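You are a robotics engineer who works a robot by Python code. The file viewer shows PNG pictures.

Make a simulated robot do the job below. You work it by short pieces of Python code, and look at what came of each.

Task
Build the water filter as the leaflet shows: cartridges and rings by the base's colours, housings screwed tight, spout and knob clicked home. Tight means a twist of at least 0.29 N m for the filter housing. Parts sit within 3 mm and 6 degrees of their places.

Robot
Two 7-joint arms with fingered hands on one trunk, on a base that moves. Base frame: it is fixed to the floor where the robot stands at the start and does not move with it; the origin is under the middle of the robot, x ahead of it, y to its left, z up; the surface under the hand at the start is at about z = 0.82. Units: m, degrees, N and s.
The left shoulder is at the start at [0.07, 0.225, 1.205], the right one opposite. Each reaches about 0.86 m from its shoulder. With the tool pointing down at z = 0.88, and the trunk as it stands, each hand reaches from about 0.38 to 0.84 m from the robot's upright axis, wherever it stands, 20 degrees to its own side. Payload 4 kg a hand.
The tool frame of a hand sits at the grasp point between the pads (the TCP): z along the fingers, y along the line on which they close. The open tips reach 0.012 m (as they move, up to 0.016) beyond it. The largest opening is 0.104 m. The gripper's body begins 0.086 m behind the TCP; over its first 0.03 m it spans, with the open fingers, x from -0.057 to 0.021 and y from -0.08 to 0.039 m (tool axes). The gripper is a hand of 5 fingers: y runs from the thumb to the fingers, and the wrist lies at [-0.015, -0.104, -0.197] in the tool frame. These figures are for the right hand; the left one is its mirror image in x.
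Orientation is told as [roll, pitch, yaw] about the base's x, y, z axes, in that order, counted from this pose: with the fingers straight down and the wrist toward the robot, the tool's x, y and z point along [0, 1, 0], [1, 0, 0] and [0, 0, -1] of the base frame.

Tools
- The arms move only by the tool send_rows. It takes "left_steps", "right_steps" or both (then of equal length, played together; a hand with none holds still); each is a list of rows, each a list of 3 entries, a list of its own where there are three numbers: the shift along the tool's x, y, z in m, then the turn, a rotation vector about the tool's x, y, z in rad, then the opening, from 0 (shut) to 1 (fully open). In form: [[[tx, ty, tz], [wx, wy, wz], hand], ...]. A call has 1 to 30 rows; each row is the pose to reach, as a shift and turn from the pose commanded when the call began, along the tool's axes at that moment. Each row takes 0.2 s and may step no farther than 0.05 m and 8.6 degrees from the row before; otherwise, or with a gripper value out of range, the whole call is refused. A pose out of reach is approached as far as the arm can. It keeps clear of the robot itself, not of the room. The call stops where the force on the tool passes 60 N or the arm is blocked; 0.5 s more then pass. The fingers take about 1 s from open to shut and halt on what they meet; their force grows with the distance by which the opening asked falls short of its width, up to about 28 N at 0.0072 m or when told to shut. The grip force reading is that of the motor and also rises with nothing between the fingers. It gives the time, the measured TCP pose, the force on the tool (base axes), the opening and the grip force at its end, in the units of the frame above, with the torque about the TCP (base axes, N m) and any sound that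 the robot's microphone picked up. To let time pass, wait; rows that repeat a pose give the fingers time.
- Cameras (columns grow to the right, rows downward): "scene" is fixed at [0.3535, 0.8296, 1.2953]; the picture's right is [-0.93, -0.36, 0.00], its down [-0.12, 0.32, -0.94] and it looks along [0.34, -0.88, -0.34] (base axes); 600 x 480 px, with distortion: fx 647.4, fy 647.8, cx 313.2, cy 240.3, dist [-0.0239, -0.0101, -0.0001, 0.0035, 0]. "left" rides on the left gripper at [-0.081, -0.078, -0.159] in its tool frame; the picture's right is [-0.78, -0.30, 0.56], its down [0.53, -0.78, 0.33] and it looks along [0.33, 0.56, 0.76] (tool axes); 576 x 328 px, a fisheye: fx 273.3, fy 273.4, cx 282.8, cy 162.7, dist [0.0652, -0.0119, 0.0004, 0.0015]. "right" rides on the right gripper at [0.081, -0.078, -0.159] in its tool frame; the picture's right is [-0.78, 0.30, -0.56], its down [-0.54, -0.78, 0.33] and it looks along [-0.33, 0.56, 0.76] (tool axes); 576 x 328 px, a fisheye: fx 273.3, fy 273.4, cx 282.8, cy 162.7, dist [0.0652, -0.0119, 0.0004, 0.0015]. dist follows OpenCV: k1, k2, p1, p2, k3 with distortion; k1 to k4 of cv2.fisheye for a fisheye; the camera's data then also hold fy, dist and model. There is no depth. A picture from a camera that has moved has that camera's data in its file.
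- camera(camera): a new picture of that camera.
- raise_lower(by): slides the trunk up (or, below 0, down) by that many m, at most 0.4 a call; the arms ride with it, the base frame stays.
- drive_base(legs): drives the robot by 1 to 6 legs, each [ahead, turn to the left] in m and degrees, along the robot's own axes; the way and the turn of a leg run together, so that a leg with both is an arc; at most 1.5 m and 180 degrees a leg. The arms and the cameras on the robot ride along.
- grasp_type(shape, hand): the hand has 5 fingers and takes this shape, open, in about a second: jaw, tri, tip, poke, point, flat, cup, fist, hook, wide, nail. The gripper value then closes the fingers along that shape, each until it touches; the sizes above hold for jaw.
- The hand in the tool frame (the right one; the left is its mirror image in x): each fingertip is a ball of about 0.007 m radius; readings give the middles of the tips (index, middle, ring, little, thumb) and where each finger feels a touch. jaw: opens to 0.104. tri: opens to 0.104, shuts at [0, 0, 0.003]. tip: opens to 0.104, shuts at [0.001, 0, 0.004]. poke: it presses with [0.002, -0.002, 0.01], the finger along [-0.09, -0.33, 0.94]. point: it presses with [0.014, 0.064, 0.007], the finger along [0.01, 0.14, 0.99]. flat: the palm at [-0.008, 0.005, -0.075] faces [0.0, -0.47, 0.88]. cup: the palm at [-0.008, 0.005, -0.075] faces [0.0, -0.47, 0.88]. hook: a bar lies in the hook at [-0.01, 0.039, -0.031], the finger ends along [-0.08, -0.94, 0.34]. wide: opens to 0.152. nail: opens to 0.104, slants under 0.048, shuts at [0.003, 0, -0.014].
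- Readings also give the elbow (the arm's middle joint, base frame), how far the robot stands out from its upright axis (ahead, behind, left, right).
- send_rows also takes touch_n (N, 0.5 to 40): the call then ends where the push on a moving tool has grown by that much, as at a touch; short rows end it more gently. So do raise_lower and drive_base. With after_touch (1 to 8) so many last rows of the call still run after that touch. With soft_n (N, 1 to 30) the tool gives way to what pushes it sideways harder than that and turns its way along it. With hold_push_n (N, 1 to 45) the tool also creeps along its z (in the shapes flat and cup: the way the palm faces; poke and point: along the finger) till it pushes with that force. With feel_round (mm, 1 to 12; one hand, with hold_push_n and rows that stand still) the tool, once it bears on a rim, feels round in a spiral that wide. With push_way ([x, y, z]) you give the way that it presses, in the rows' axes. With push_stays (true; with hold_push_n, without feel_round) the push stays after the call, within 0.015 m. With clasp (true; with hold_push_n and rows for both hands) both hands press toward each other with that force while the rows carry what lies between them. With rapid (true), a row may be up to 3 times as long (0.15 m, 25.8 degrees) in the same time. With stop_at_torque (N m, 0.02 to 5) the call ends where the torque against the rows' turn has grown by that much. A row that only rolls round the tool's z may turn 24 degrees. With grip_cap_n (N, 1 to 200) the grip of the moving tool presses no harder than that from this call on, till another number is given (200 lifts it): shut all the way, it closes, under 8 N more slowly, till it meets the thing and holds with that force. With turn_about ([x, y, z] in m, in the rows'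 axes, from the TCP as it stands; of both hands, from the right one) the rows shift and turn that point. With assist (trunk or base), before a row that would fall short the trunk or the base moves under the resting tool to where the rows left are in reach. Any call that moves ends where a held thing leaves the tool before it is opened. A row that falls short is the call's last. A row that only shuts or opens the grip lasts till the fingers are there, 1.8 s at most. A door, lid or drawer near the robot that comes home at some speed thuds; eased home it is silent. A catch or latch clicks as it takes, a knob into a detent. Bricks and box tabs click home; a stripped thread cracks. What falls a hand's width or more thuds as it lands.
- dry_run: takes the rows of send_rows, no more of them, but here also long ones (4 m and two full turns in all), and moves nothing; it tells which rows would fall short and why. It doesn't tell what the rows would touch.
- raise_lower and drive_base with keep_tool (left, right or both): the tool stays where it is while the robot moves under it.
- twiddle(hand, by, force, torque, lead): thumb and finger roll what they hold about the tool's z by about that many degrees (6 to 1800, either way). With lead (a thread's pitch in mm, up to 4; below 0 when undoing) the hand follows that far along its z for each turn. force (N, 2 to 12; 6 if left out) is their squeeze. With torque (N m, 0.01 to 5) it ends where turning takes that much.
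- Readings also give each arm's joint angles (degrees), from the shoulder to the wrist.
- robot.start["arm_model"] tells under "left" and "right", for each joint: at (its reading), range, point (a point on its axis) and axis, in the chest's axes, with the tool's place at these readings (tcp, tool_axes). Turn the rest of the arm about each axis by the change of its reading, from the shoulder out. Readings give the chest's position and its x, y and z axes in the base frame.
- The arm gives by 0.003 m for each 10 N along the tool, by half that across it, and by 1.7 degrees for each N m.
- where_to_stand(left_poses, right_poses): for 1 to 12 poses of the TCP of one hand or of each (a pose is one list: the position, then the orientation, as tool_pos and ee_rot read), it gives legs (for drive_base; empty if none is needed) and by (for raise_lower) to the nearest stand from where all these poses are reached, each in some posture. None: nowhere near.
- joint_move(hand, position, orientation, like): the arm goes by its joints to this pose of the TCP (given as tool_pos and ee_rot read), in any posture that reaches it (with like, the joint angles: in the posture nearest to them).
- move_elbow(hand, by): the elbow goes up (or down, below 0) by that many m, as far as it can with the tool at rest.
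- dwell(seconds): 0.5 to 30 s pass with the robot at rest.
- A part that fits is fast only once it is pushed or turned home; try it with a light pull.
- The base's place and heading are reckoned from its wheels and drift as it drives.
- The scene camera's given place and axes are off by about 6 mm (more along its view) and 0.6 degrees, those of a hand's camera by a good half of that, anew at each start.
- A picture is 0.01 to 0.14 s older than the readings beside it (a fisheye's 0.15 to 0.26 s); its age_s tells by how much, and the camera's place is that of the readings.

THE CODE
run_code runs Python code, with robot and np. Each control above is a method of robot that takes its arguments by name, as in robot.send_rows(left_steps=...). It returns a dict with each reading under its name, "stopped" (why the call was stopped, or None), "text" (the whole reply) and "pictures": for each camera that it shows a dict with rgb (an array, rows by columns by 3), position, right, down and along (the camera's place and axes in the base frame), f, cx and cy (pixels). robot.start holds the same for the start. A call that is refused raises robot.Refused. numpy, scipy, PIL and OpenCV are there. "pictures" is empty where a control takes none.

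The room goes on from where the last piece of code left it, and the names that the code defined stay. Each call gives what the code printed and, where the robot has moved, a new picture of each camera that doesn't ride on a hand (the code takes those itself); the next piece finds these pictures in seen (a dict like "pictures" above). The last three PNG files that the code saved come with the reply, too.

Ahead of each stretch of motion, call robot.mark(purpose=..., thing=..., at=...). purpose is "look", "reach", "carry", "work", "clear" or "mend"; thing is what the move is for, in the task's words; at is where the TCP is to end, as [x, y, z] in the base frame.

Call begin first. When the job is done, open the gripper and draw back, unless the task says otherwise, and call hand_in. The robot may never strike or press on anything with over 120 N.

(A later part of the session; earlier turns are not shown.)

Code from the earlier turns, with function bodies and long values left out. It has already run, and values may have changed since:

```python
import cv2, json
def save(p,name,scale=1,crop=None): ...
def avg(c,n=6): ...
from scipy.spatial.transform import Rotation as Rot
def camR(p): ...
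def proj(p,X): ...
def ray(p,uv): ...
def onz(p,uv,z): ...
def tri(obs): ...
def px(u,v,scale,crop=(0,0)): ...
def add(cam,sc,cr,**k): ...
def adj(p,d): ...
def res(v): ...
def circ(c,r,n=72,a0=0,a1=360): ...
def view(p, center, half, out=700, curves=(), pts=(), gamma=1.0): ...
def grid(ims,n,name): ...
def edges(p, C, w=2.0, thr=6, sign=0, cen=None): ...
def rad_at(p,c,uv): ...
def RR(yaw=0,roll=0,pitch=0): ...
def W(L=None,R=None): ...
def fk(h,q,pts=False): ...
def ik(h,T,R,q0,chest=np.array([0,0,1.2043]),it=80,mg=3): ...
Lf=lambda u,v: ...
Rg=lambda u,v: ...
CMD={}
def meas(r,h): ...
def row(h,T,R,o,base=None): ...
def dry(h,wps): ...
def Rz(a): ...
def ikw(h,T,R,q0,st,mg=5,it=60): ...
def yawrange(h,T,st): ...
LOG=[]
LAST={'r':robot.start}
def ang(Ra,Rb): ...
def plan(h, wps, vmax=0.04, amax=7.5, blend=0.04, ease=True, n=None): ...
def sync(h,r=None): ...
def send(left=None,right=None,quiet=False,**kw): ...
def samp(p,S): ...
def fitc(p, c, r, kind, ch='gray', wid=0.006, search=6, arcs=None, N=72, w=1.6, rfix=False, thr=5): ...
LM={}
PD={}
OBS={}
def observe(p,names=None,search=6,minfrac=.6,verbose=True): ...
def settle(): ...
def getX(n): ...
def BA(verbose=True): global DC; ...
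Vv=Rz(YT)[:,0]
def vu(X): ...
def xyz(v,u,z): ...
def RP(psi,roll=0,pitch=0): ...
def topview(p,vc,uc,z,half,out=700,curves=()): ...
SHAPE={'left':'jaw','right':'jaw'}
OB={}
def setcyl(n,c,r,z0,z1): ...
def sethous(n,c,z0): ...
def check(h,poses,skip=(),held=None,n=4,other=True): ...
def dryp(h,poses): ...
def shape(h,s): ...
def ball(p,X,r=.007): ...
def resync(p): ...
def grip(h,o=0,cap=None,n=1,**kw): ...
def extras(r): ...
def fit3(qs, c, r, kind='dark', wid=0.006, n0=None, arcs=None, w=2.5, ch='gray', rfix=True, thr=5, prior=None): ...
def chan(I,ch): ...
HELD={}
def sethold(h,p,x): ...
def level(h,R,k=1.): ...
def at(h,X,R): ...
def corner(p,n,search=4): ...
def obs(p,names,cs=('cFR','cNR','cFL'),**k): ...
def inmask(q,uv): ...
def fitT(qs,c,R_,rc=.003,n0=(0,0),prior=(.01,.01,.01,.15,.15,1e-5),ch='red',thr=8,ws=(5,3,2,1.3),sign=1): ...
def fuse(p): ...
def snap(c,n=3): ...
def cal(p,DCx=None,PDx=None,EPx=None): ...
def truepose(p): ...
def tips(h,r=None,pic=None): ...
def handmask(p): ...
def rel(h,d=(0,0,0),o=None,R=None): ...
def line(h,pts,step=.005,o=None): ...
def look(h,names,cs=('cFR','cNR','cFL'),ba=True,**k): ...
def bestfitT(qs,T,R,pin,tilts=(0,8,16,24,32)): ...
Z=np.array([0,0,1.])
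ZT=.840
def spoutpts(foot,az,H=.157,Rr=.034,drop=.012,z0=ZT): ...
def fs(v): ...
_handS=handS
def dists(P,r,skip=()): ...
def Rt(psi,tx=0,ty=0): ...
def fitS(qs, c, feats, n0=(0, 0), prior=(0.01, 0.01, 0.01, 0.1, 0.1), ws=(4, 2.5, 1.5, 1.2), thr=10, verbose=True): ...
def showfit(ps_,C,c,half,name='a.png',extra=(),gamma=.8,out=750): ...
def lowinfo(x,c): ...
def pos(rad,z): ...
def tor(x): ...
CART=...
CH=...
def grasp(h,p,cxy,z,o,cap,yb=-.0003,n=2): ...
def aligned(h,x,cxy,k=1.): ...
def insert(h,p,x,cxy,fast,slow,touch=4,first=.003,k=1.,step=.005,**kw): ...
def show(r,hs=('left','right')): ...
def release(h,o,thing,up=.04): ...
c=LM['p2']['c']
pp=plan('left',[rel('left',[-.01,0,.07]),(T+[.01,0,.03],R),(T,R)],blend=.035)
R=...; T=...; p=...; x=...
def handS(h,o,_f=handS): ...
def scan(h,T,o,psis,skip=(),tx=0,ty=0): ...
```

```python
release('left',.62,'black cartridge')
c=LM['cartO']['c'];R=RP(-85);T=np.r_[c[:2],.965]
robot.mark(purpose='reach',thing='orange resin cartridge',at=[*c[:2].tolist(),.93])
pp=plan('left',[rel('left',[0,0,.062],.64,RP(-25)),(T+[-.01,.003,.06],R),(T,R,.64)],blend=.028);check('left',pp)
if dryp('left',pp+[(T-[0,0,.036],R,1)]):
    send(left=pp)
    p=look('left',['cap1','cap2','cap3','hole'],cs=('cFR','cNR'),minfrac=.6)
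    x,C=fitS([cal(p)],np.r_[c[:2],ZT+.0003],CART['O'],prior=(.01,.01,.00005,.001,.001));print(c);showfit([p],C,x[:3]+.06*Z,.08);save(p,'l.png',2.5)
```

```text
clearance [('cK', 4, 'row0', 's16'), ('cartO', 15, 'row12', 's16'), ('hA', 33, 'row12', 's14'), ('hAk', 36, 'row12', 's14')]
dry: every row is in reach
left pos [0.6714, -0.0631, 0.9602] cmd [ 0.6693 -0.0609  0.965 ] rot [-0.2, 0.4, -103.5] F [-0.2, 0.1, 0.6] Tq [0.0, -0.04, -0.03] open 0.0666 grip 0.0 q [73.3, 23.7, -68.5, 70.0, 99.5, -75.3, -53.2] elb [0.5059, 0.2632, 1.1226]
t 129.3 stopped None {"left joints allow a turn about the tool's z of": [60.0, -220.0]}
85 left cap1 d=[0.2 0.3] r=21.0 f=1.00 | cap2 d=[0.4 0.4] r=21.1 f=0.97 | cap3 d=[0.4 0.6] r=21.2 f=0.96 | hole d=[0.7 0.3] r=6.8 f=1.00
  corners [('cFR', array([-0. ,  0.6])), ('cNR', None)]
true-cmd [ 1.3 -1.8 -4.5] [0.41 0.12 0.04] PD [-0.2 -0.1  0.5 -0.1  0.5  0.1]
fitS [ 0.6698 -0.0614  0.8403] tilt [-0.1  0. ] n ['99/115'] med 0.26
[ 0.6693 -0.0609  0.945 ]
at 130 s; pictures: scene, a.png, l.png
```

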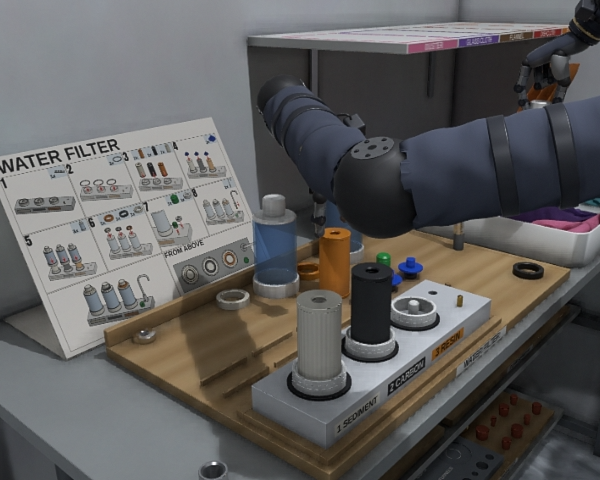

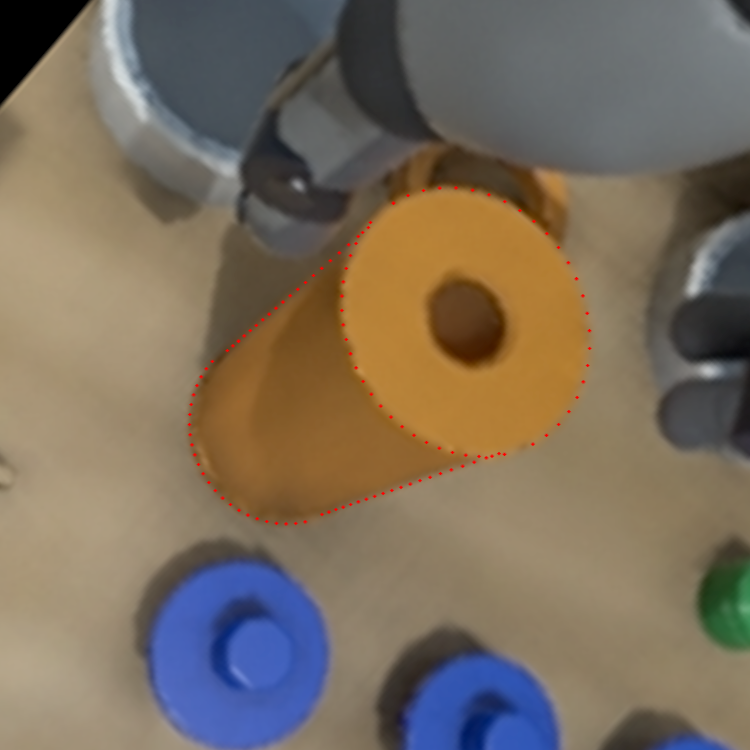

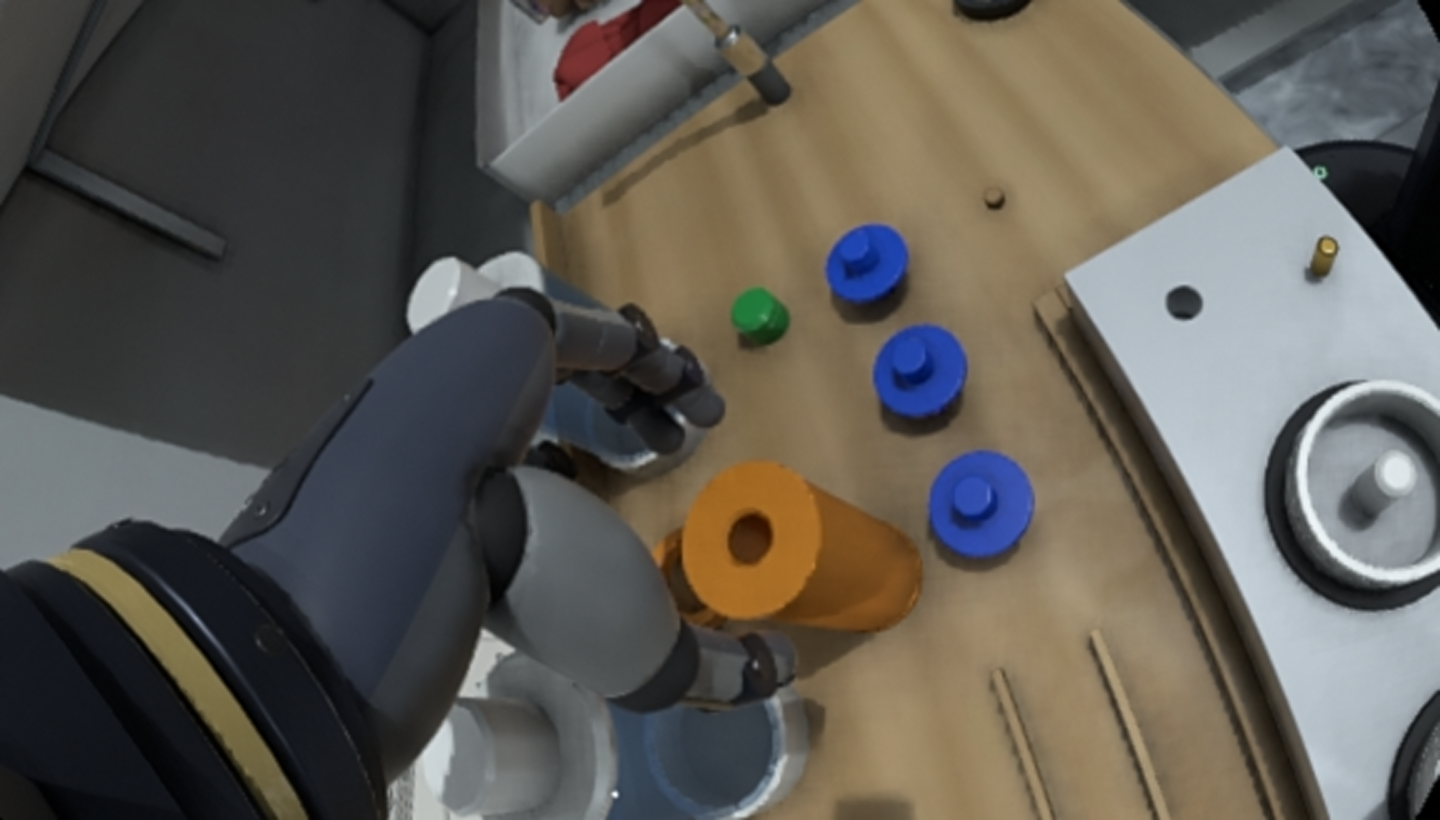

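```python
def look(h,names,cs=('cFR','cNR','cFL'),ba=True,gain=.6,**k):
    r=settle();p=snap(h);handmask(p);obs(p,names,cs,**k) if names else None
    if ba and names: BA(False)
    T,R=truepose(p);e=T-CMD[h][0];w=Rot.from_matrix(R@CMD[h][1].T).as_rotvec()
    print('true-cmd',(e*1000).round(1),np.degrees(w).round(2),'PD',(PD.get(p['id'],np.zeros(6))*1000).round(1))
    CMD[h][0]=CMD[h][0]+gain*e;CMD[h][1]=Rot.from_rotvec(.4*w).as_matrix()@CMD[h][1];return p
CMD['left'][0]=CMD['left'][0]+.6*(truepose(p)[0]-CMD['left'][0])
grasp('left',p,x,.930,.58,12)
LM['cartO']['gone']=True;del OB['cartO']
c=LM['p3']['c'];R=RP(-50)
robot.mark(purpose='carry',thing='orange cartridge onto post 3 (resin)',at=[*c[:2].tolist(),.971])
HELD['left']=(np.array([-.001,-.0005,.0895]),np.array([0,0,-1.]))
T=at('left',[c[0],c[1],.914],R);CH2=CH+[0,0,.003,0]
pp=plan('left',[rel('left',[-.004,0,.085]),(T+[.005,-.005,.028],R),(T,R)],blend=.035);check('left',pp,held=CH2,n=6)
if dryp('left',pp):
    send(left=pp);p=look('left',['hole','cap1','cap2','cap3'],minfrac=.55);ps=snap('scene');r=LAST['r'];print(r['left_touch'],r['left_mean force'])
    T,R=truepose(p);x,C=fitS([cal(p),cal(ps)],T+R@HELD['left'][0],CART['O'],prior=(.01,.01,.001,.05,.05));print(R.T@(x[:3]-T),'off',(x[:2]-c[:2])*1000)
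    showfit([p,ps],C,x[:3]+.04*Z,.085,extra=[circ(c,.0283)])
```

```text
grasp d [-0.0008  0.001  -0.0305]
left pos [0.6692, -0.0612, 0.9299] cmd [ 0.6692 -0.061   0.9318] rot [-0.2, 0.3, -103.4] F [-0.6, -0.4, -0.1] Tq [-0.05, 0.02, -0.03] open 0.0407 grip 12.1 q [70.5, 23.8, -68.7, 69.3, 98.4, -73.4, -55.2] elb [0.4983, 0.2656, 1.1043]
t 132.7 stopped None {'left_mean force': [-0.23, -0.03, 0.15], 'left_touch': [[-0.0072, 0.0235, 0.004], [0.0071, 0.0217, 0.004], None, None, [0.0003, -0.0248, 0.0036]], "left joints allow a turn about the tool's z of": [60.0, -220.0]}
[[-0.0093, 0.0265, 0.0042], [0.0091, 0.0276, 0.0044], [0.026, -0.006, -0.0604], [0.0367, -0.0072, -0.0667], [0.0, -0.0314, 0.003]] [[-0.0072, 0.0235, 0.004], [0.0071, 0.0217, 0.004], None, None, [0.0003, -0.0248, 0.0036]]
clearance [('p3', 9, 'row8', 's34'), ('cap1', 12, 'row0', 's39'), ('hA', 25, 'row0', 's14'), ('base', 35, 'row8', 's34'), ('hAk', 37, 'row0', 's14'), ('cap2', 43, 'row0', 's37')]
dry: every row is in reach
left pos [0.5164, 0.0585, 1.0021] cmd [0.5154 0.0556 1.0035] rot [0.4, 0.5, -68.4] F [0.5, -0.4, -0.5] Tq [-0.02, -0.01, 0.03] open 0.0408 grip 11.8 q [68.0, 61.7, -66.1, 130.9, 79.2, -63.8, 8.9] elb [0.3985, 0.4516, 1.1504]
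t 135.0 stopped None {'left_touch': [[-0.0074, 0.0216, 0.0041], [0.0075, 0.0231, 0.004], None, None, [-0.0008, -0.0255, 0.0035]], "left joints allow a turn about the tool's z of": [200.0, -140.0]}
86 left hole d=[1.  0.7] r=6.5 f=0.96 | cap2 d=[1.1 1.2] r=21.3 f=0.90 | cap3 d=[1.1 1. ] r=21.3 f=0.85
  corners [('cFR', array([-0.7,  0.8])), ('cNR', array([-0.5,  0.5])), ('cFL', None)]
true-cmd [ 0.1  3.1 -0.9] [ 0.6  -0.14 -0.09] PD [-0.6 -0.6 -0.1 -0.7  0.3 -1.4]
[[-0.0075, 0.0223, 0.0038], [0.0069, 0.0229, 0.0038], None, None, [0.0003, -0.0248, 0.003]] [-0.12, 0.16, -1.27]
fitS [0.5151 0.0602 0.9125] tilt [-0.1  0. ] n ['64/115', '26/115'] med 0.22
[-0.0004 -0.0008  0.0901] off [0.7649 4.5333]
at 135 s; pictures: scene, a.png
```

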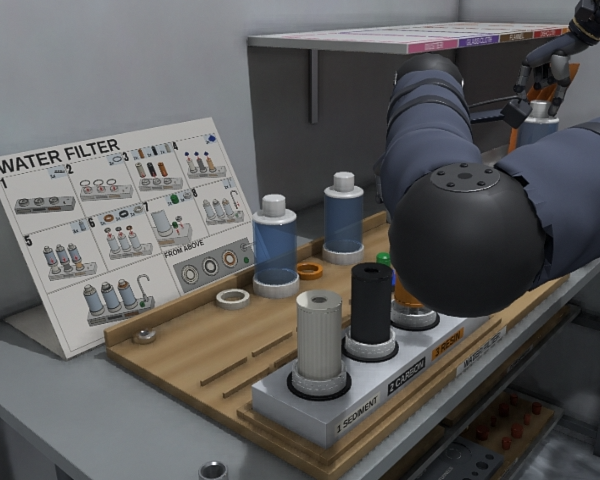

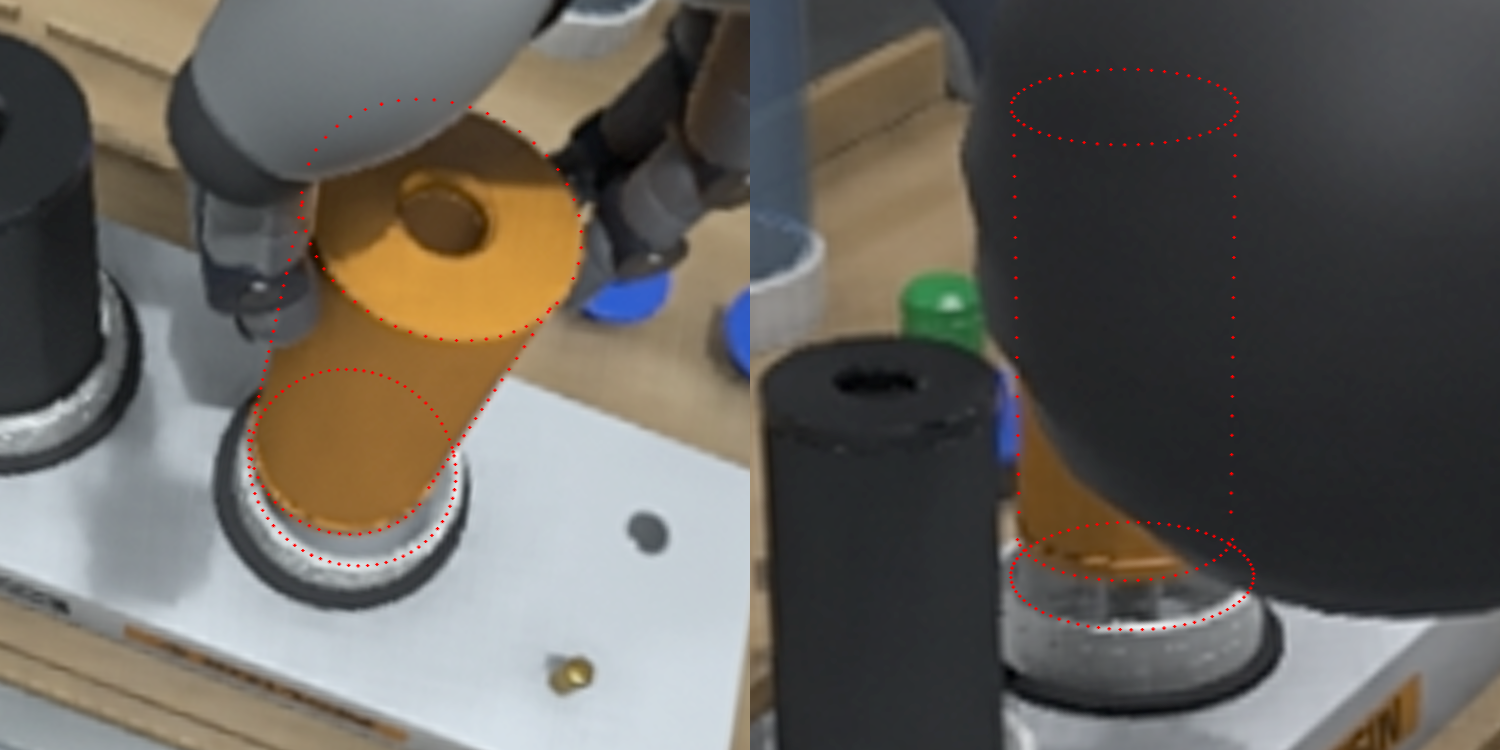

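```python
r=insert('left',p,x,c,.028,.036)
setcyl('cO',LM['p3']['c'],.025,.88,.9857)
if r['left_tool_pos'][2]<.9735:
    release('left',.60,'orange cartridge')
    c=LM['cap1']['c'];scan('left',np.r_[c[:2],.874],.33,range(-90,91,15),skip=['cap1'])
```

```text
left pos [0.5141, 0.054, 0.9718] cmd [0.5141 0.054  0.9718] rot [0.4, 0.5, -68.4] F [0.6, 0.3, -1.4] Tq [0.0, 0.01, -0.02] open 0.0411 grip 11.7 q [64.1, 60.7, -68.2, 130.5, 73.9, -61.1, 9.3] elb [0.4015, 0.4505, 1.134]
t 138.2 stopped stopped in row 10 (left hand): the force on the tool changed by as much as was asked; the commanded pose now lies on the row's line, as far along as the tool got {'left_touch': [[-0.0062, 0.022, 0.0038], [0.0073, 0.0234, 0.0028], None, None, [0.0, -0.025, 0.0031]], "left joints allow a turn about the tool's z of": [200.0, -130.0]}
went down 0.0308 bottom at 0.8817
   -90 [('cap2', 8, 6), ('cO', 29, 28)]
   -75 [('cap2', 6, 1), ('cO', 25, 28)]
   -60 [('cap2', 7, 1), ('cO', 27, 28)]
   -45 [('cap2', 12, 1), ('cO', 31, 26)]
   -30 [('cap2', 18, 1), ('cO', 21, 26)]
   -15 [('cO', 19, 26), ('cap2', 24, 0)]
   0 [('cO', 21, 25), ('cap2', 31, 0)]
   15 [('cO', 28, 25), ('cap2', 34, 16)]
   30 [('cap2', 27, 16), ('base', 37, 17)]
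   45 [('cap2', 21, 16), ('base', 41, 17)]
   60 [('cap2', 16, 16), ('base', 38, 14)]
   75 [('cap2', 12, 16), ('base', 34, 14)]
   90 [('cap2', 11, 16), ('base', 28, 13)]
at 140 s; pictures: scene
```

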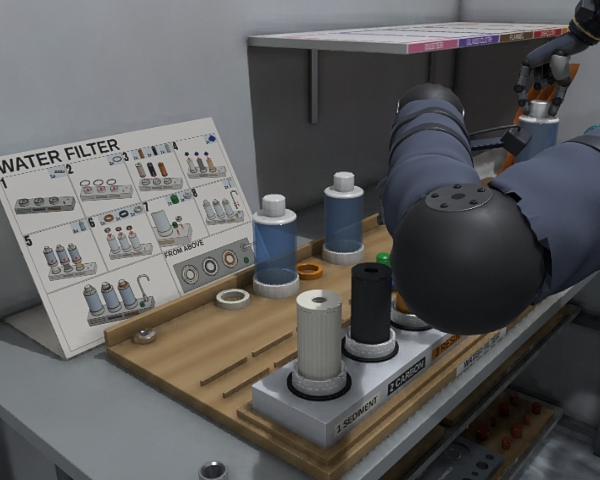

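```python
def armcheck(h,poses,n=3):
    r=LAST['r'];st=(.0816,-.0066,-10,r['chest position'][2]);q=np.array(r[h+'_joint angles']);best={}
    for i,(T,R,o) in enumerate(poses):
        q,e,P=ikw(h,T,R,q,st,mg=1,it=25)
        S=np.vstack([np.c_[np.linspace(P[3],P[5],8),np.linspace(.06,.047,8)],np.c_[np.linspace(P[1],P[3],6),np.linspace(.06,.066,6)]])
        for k,(d,j) in dists(S[:,:3],S[:,3]).items():
            if d<best.get(k,(9,))[0]: best[k]=(d,i,j)
    print('arm',[(k,round(v[0]*1000),f'row{v[1]}',f's{v[2]}') for k,v in sorted(best.items(),key=lambda x:x[1][0])[:n]],'elbow',P[3],'q',q.round(0),'e',round(e,4))
CAP=[('c',.0212,.0025,'far','blue',1),('c',.0212,.0003,'near','blue',1)]   # origin: underside of the disc
c=LM['cap1']['c'];R=RP(5);T=np.r_[c[:2],.902]
robot.mark(purpose='reach',thing='first blue cap',at=[*c[:2].tolist(),.874])
pp=plan('left',[rel('left',[0,0,.055],.60),(T+[-.012,.008,.125],RP(-10),.4),(T,R,.32)],blend=.03);check('left',pp);armcheck('left',pp+[(T-[0,0,.028],R,1)])
dryp('left',pp+[(T-[0,0,.028],R,1)])
```

```text
clearance [('cO', 5, 'row0', 's16'), ('cap1', 16, 'row10', 's5'), ('cap2', 39, 'row10', 's0'), ('base', 41, 'row10', 's16')]
arm [('cO', 35, 'row11', 's5'), ('cK', 37, 'row11', 's3'), ('cW', 54, 'row11', 's1')] elbow [0.4742 0.3012 1.0701] q [ 62.  30. -82. 108.  30. -81.  75.] e 0.0
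dry: every row is in reach
at 140 s; pictures: scene
```

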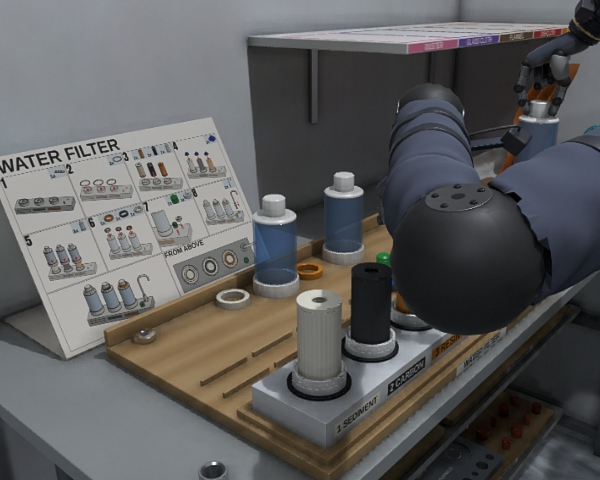

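```python
def trunk(by,**k):
    r=robot.raise_lower(by=by,**k);LAST['r']=r;LOG.append(r)
    for h in('left','right'):
        if k.get('keep_tool') not in(h,'both'): CMD[h][0]=CMD[h][0]+by*Z
    show(r);print(r['chest position']);return r
trunk(.06)
pp=plan('left',[(T+[-.012,.008,.125],RP(-10),.4),(T,R,.32)],blend=.03);check('left',pp);armcheck('left',pp+[(T-[0,0,.028],R,1)])
if dryp('left',pp+[(T-[0,0,.028],R,1)]):
    send(left=pp);p=look('left',['cap1','cap2','cap3','rO'],cs=(),minfrac=.55);print(LM['cap1']['c']);save(p,'l.png',2.5)
    x,C=fitS([cal(p)],np.r_[c[:2],.859],CAP,prior=(.01,.01,.00005,.001,.001));showfit([p],C,x[:3],.04)
```

```text
left pos [0.5136, 0.0519, 1.0318] cmd [0.5141 0.054  1.0318] rot [0.4, 0.5, -68.4] F [-0.1, -0.2, -0.1] Tq [0.0, -0.04, 0.02] open 0.062 grip 0.1 q [64.6, 60.8, -68.3, 130.7, 74.2, -61.2, 9.5] elb [0.4004, 0.45, 1.1917]
right pos [0.4023, -0.4044, 1.1596] cmd [ 0.4029 -0.4035  1.16  ] rot [-0.1, 0.1, -18.7] F [0.1, -0.4, -1.7] Tq [0.0, 0.0, 0.04] open 0.0241 grip 17.9 q [86.5, 92.0, -62.6, 140.7, -102.4, 85.0, -122.9] elb [0.0606, -0.5695, 1.2717]
t 141.0 stopped None {'right_touch': [[0.0069, 0.016, 0.003], [-0.0064, 0.0154, 0.0047], None, None, [0.0001, -0.0176, 0.0029]]}
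[0.0835, -0.0072, 1.2621]
clearance [('cap1', 16, 'row9', 's5'), ('cO', 33, 'row2', 's16'), ('cap2', 39, 'row9', 's0'), ('base', 41, 'row9', 's16')]
arm [('cO', 39, 'row10', 's6'), ('cK', 48, 'row10', 's4'), ('cW', 75, 'row10', 's2')] elbow [0.4543 0.2975 1.0885] q [ 54.  28. -80. 103.  22. -76.  73.] e 0.0
dry: every row is in reach
left pos [0.6138, -0.047, 0.9023] cmd [ 0.6123 -0.0458  0.902 ] rot [0.0, -0.2, -13.4] F [0.8, -0.5, -0.4] Tq [-0.02, -0.01, 0.01] open 0.0319 grip 0.0 q [55.2, 28.5, -78.2, 105.0, 24.3, -79.4, 72.1] elb [0.4596, 0.2995, 1.0974]
t 143.4 stopped None {"left joints allow a turn about the tool's z of": [210.0, -110.0]}
88 left cap1 d=[0.7 0.2] r=21.5 f=0.81 | cap2 d=[ 0.7 -0.3] r=21.3 f=1.00 | cap3 d=[ 0.6 -0.8] r=21.3 f=0.96 | rO d=[ 2.5 -0.6] r=22.6 f=1.00
  corners []
true-cmd [ 1.4 -1.1  0.8] [ 0.05 -0.14 -0.07] PD [-0.2  0.3 -1.1  0.7  0.9 -0.1]
[ 0.6123 -0.0458  0.8601]
fitS [ 0.6121 -0.0456  0.859 ] tilt [-0.  0.] n ['33/42'] med 0.35
at 144 s; pictures: scene, l.png, a.png
```

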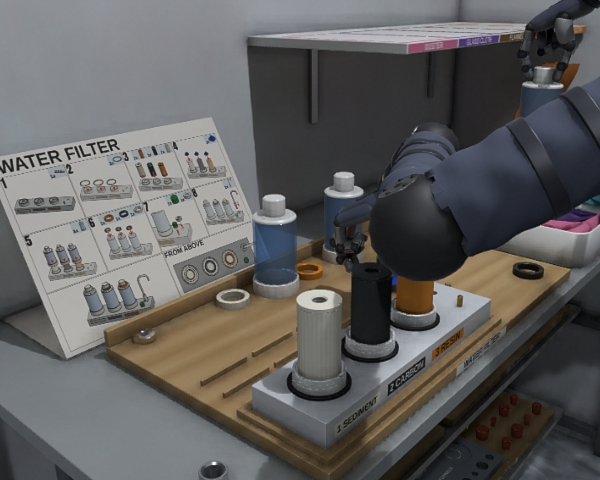

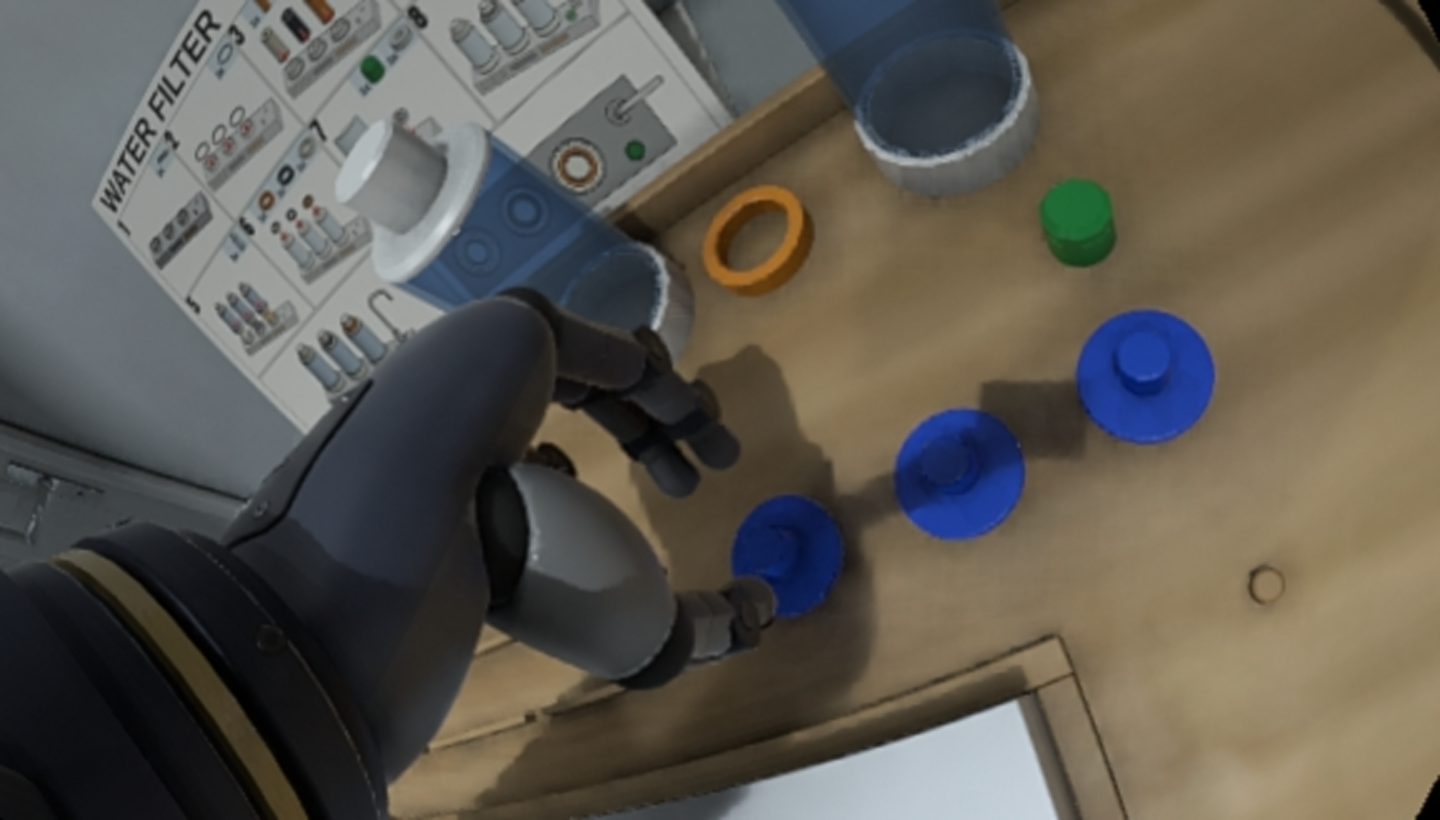

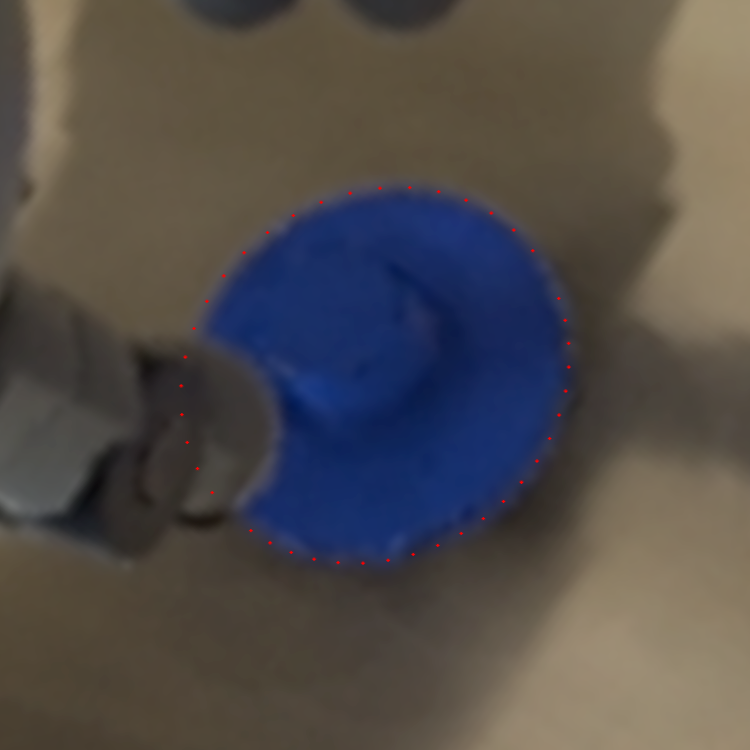

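```python
OBS.pop((88,'rO'));BA(False);print(PD[88]*1000)
x,C=fitS([cal(p)],np.r_[c[:2],.859],CAP,prior=(.01,.01,.00005,.001,.001))
r=grasp('left',p,x,.8745,.27,8,yb=.0008)
LM['cap1']['gone']=True;del OB['cap1']
c=LM['p1']['c']
robot.mark(purpose='carry',thing='first cap onto the white cartridge',at=[*c[:2].tolist(),1.001])
r=send(left=plan('left',[rel('left',[0,0,.028])],vmax=.012));p=look('left',['cap2','cap3'],cs=());ps=snap('scene');print(LAST['r']['left_touch'])
T,R=truepose(p);x,C=fitS([cal(p)],T+R@[0,0,.0155],CAP,prior=(.01,.01,.001,.05,.05));print(R.T@(x[:3]-T));showfit([p,ps],C+C,x[:3],.04)
```

```text
[-0.2755  0.2414 -0.7835  0.384  -0.0363 -0.3982]
fitS [ 0.6123 -0.0456  0.859 ] tilt [-0.  0.] n ['33/42'] med 0.33
grasp d [-0.0022  0.0015 -0.0286]
left pos [0.6099, -0.0456, 0.8735] cmd [ 0.611  -0.0449  0.8739] rot [0.0, -0.2, -13.5] F [0.4, -0.4, 0.5] Tq [-0.02, -0.01, -0.02] open 0.0105 grip 7.6 q [52.4, 28.3, -79.3, 103.2, 21.1, -76.6, 72.8] elb [0.4507, 0.2962, 1.0853]
t 146.9 stopped None {'left_mean force': [0.36, 0.05, 0.15], 'left_touch': [[-0.006, 0.0061, 0.0043], [0.0048, 0.0058, 0.0043], None, None, [-0.0003, -0.0074, 0.002]], "left joints allow a turn about the tool's z of": [210.0, -120.0]}
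[[-0.0088, 0.0095, 0.004], [0.0086, 0.0103, 0.0031], [0.0245, -0.0069, -0.0615], [0.0349, -0.0079, -0.0668], [0.0001, -0.0131, 0.0025]] [[-0.006, 0.0061, 0.0043], [0.0048, 0.0058, 0.0043], None, None, [-0.0003, -0.0074, 0.002]]
left pos [0.6098, -0.0442, 0.9008] cmd [ 0.611  -0.0449  0.9019] rot [-0.1, -0.2, -13.5] F [0.3, 0.5, 0.3] Tq [-0.01, 0.01, 0.02] open 0.0106 grip 8.4 q [54.1, 28.8, -77.5, 106.0, 23.5, -79.9, 71.8] elb [0.4556, 0.2989, 1.0944]
t 148.2 stopped None {'left_touch': [[-0.0055, 0.0055, 0.0031], [0.0048, 0.0068, 0.0029], None, None, [-0.0002, -0.0067, 0.0018]], "left joints allow a turn about the tool's z of": [220.0, -110.0]}
89 left cap2 d=[0.5 0.2] r=21.1 f=0.99 | cap3 d=[0.5 0.4] r=21.1 f=1.00
  corners []
true-cmd [-1.3 -0.3 -0.9] [-0.08 -0.17 -0.05] PD [-0.4 -0.3  0.1 -0.2  0.1 -0.1]
[[-0.0064, 0.0063, 0.0048], [0.0047, 0.0068, 0.0028], None, None, [0.0004, -0.0069, 0.0018]]
fitS [ 0.6102 -0.045   0.8855] tilt [-0.1  0.2] n ['20/42'] med 0.22
[0.0004 0.0004 0.0155]
at 149 s; pictures: scene, a.png
```

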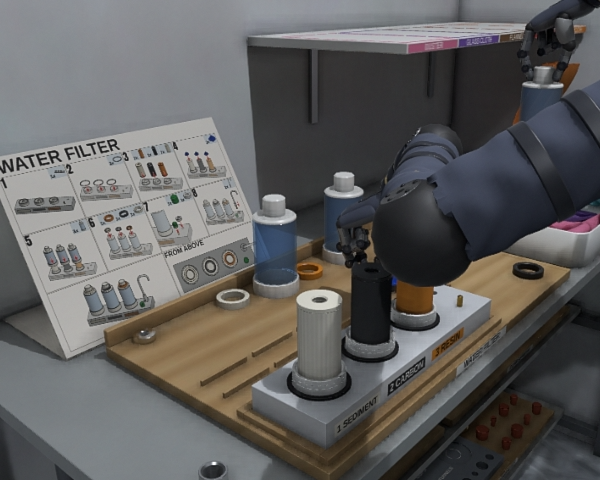

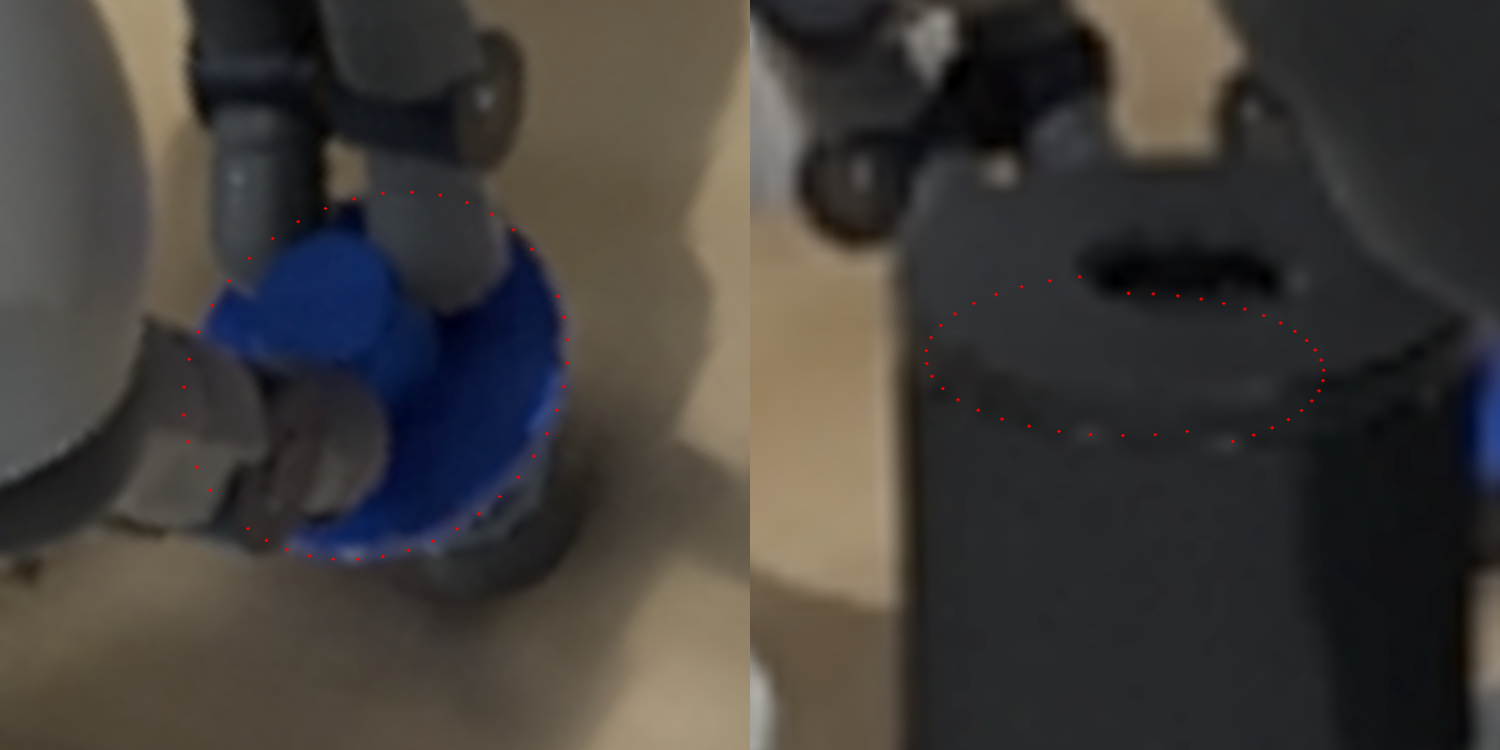

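```python
HELD['left']=(np.array([.0004,.0004,.0155]),np.array([0,0,-1.]))
KH=np.array([[0,0,.026,.008]]+[[.018*np.cos(a),.018*np.sin(a),.014,.004] for a in np.linspace(0,6.28,10)])
def capcarry(pn,psi,key,lms):
    global p,ps,x,c,xc
    c=LM[pn]['c'];R=RP(psi);T=at('left',[c[0],c[1],1.010],R);a=CMD['left'][0]
    pp=plan('left',[(np.r_[a[:2]*.85+T[:2]*.15+.015*Vv[:2],1.045],None),(T+[0,0,.025],R),(T,R)],blend=.045);check('left',pp,held=KH,n=4)
    if not dryp('left',pp): return
    send(left=pp);p=look('left',lms,minfrac=.55);ps=snap('scene');T,R=truepose(p)
    x,C=fitS([cal(p),cal(ps)],T+R@HELD['left'][0],CAP,prior=(.01,.01,.0007,.03,.03));print('cap in tool',R.T@(x[:3]-T))
    q=cal(p);q['mask']=q['mask'].copy();cv2.fillPoly(q['mask'],[proj(q,circ(x[:3],.023)).round().astype(np.int32)],1)
    xc,C2=fitS([q,cal(ps)],np.r_[c[:2],.8807],[f for f in CART[key] if not(f[0]=='c' and f[2]<.01)],prior=(.0007,.0007,.0003,.012,.012))
    xc=xc[:3]+Rot.from_rotvec([xc[3],xc[4],0]).as_matrix()@[0,0,.105];print('cart top',xc,'post',c,'off',(x[:2]-xc[:2])*1000)
    showfit([p,ps],[np.vstack([a_,b_]) for a_,b_ in zip(C,C2)],x[:3]-.012*Z,.05)
capcarry('p1',-10,'W',['hole'])
```

```text
clearance [('cW', 6, 'row11', 's30'), ('cK', 36, 'row7', 's30'), ('cap2', 41, 'row0', 's36'), ('cO', 44, 'row0', 's25')]
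dry: every row is in reach
left pos [0.5792, 0.2435, 1.0233] cmd [0.5776 0.2452 1.0255] rot [-0.5, 0.3, -28.4] F [-0.3, 0.3, 0.2] Tq [-0.01, 0.0, 0.01] open 0.0081 grip 7.7 q [51.8, 88.6, -60.4, 126.3, 69.5, -49.3, 25.7] elb [0.2736, 0.5206, 1.258]
t 151.6 stopped None {'left_touch': [[-0.0055, 0.0061, 0.0038], [0.005, 0.0071, 0.004], None, None, [0.0012, -0.0081, 0.0035]], "left joints allow a turn about the tool's z of": [200.0, -130.0]}
91 left 
  corners [('cFR', None), ('cNR', None), ('cFL', None)]
true-cmd [ 1.2 -1.2 -0.5] [-0.2   0.42  0.08] PD [0. 0. 0. 0. 0. 0.]
fitS [0.5792 0.2442 1.0092] tilt [-1.6  0.1] n ['21/42', '31/42'] med 0.27
cap in tool [0.0005 0.0003 0.0157]
fitS [0.5782 0.2454 0.8809] tilt [-0.3 -0.2] n ['26/110', '61/110'] med 0.2
cart top [0.5779 0.2459 0.9859] post [0.5781 0.2454 0.9001] off [ 1.2874 -1.6912]
at 152 s; pictures: scene, a.png
```

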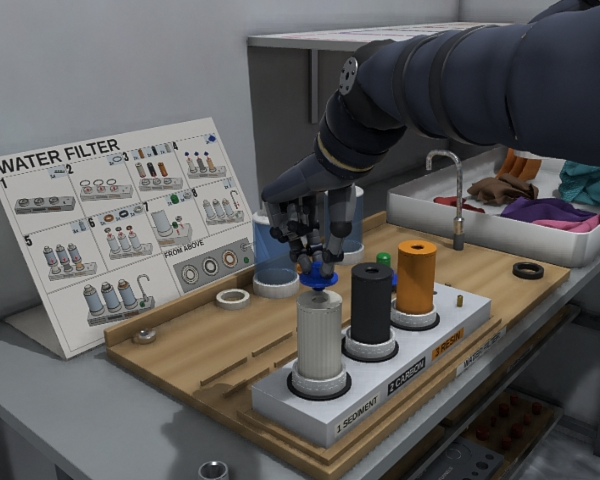

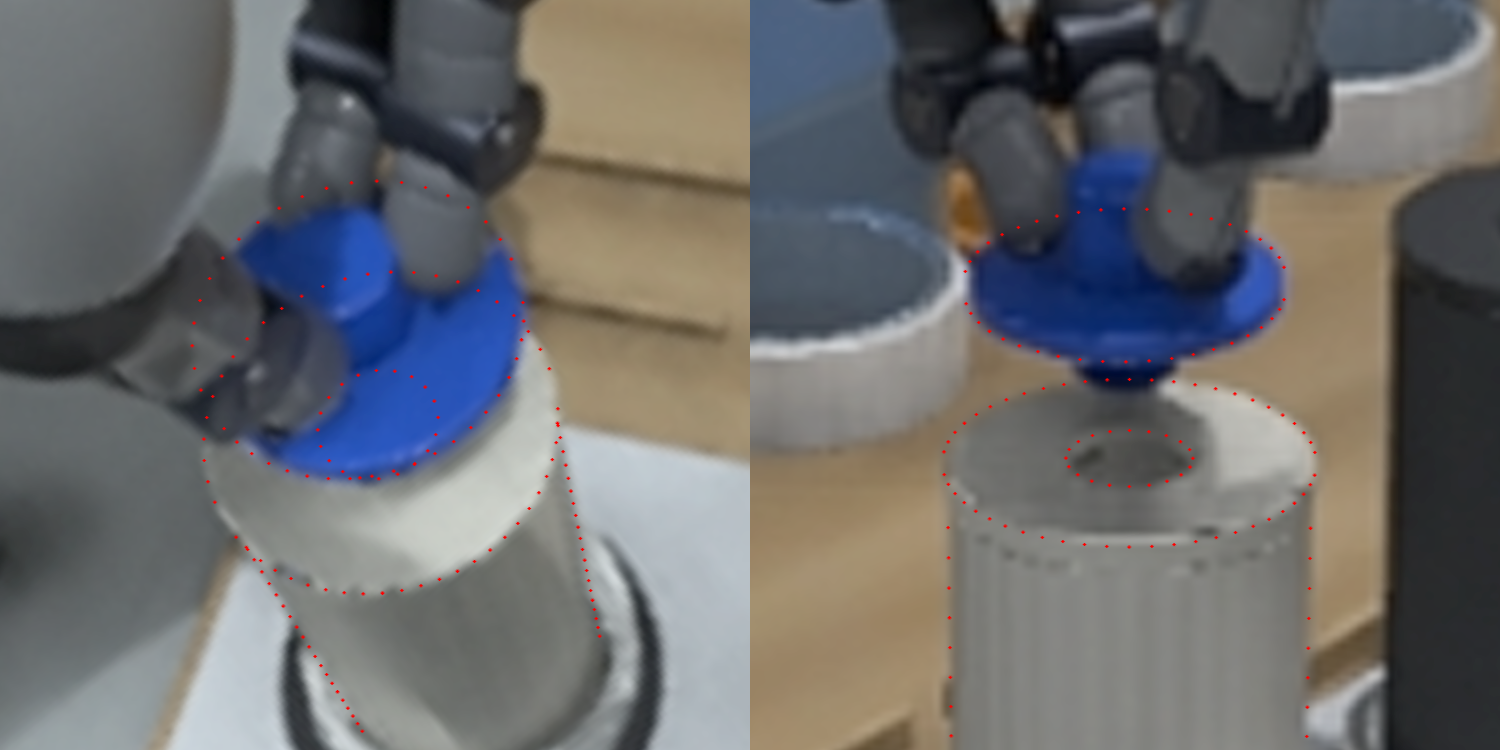

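```python
r=insert('left',p,x,xc,.020,.028,k=.5,touch=4)
ps=snap('scene');save(view(cal(ps),xc,.045,750),'a.png')
```

```text
left pos [0.5759, 0.2463, 1.0042] cmd [0.5759 0.2463 1.0042] rot [0.2, 0.3, -28.4] F [0.0, -0.1, 0.4] Tq [0.0, 0.05, 0.0] open 0.0084 grip 7.7 q [49.2, 88.2, -62.2, 126.2, 64.6, -46.6, 27.8] elb [0.2782, 0.5238, 1.255]
t 154.5 stopped stopped in row 9 (left hand): the force on the tool changed by as much as was asked; the commanded pose now lies on the row's line, as far along as the tool got {'left_touch': [[-0.0052, 0.0055, 0.0042], [0.0054, 0.0054, 0.0037], None, None, [0.0003, -0.0076, 0.0031]], "left joints allow a turn about the tool's z of": [200.0, -130.0]}
went down 0.0208 bottom at 0.9884
at 154 s; pictures: scene, a.png
```

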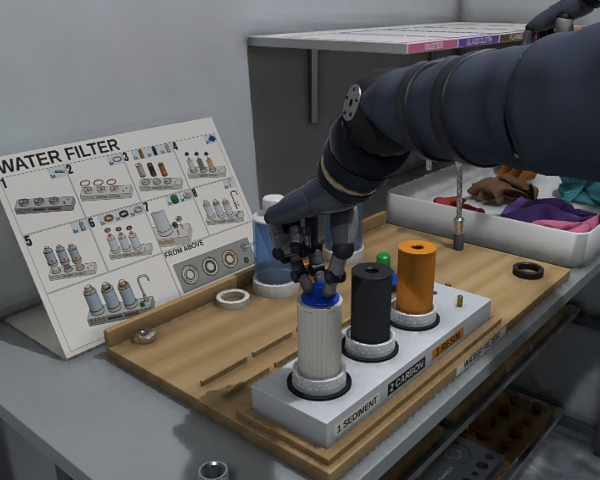

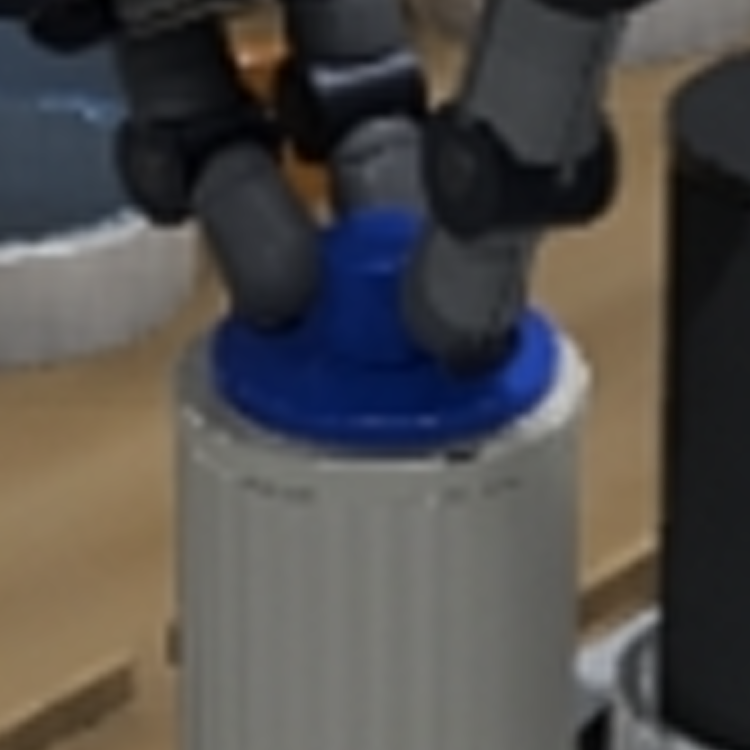

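```python
x2,C=fitS([cal(ps)],xc,CAP,prior=(.002,.0003,.005,.01,.01))
setcyl('cW',LM['p1']['c'],.025,.88,1.002)
def capreach(n,psi):
    global p,x,c
    c=LM[n]['c'];R=RP(psi);T=np.r_[c[:2],.900];a=CMD['left'][0]
    robot.mark(purpose='reach',thing='next blue cap',at=[*c[:2].tolist(),.874])
    pp=plan('left',[(a+[0,0,.045],None,.30),(T+[-.012,.008,.135],R,.30),(T,R,.30)],blend=.035);check('left',pp);armcheck('left',pp+[(T-[0,0,.028],R,1)])
    if not dryp('left',pp+[(T-[0,0,.028],R,1)]): return
    send(left=pp);p=look('left',[k for k in('cap2','cap3') if not LM[k].get('gone')]+['hole'],cs=('cFR',),minfrac=.55)
    x,C=fitS([cal(p)],np.r_[c[:2],.859],CAP,prior=(.01,.01,.00005,.001,.001));showfit([p],C,x[:3],.04)
if x2[2]<.9875:
    release('left',.28,'first cap');capreach('cap2',0)
```

```text
fitS [0.5767 0.2459 0.9871] tilt [-0.2  0. ] n ['30/42'] med 0.18
clearance [('cW', 11, 'row0', 's0'), ('cap2', 14, 'row14', 's5'), ('cap3', 36, 'row14', 's0'), ('base', 42, 'row14', 's16')]
arm [('cO', 35, 'row15', 's4'), ('cK', 47, 'row15', 's2'), ('cW', 56, 'row15', 's13')] elbow [0.4564 0.2478 1.0767] q [ 53.  19. -81.  98.  20. -77.  71.] e 0.0
dry: every row is in reach
left pos [0.5899, -0.1051, 0.8949] cmd [ 0.5917 -0.1074  0.9   ] rot [0.3, 0.2, -18.6] F [0.3, -0.3, -0.1] Tq [0.03, 0.01, -0.02] open 0.0316 grip 0.0 q [54.7, 19.9, -79.8, 101.1, 22.5, -80.3, 70.5] elb [0.4662, 0.2531, 1.0867]
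t 159.5 stopped None {"left joints allow a turn about the tool's z of": [210.0, -120.0]}
94 left cap2 d=[-0.7  0.2] r=21.2 f=0.79 | cap3 d=[-0.5  0.3] r=21.1 f=0.96
  corners [('cFR', None)]
true-cmd [-1.9  1.9 -4.4] [ 0.37  0.06 -0.07] PD [ 0.4 -0.2  0.2 -0.  -0.1 -0.1]
fitS [ 0.5913 -0.1073  0.859 ] tilt [-0.  0.] n ['32/42'] med 0.41
at 160 s; pictures: scene, a.png
```

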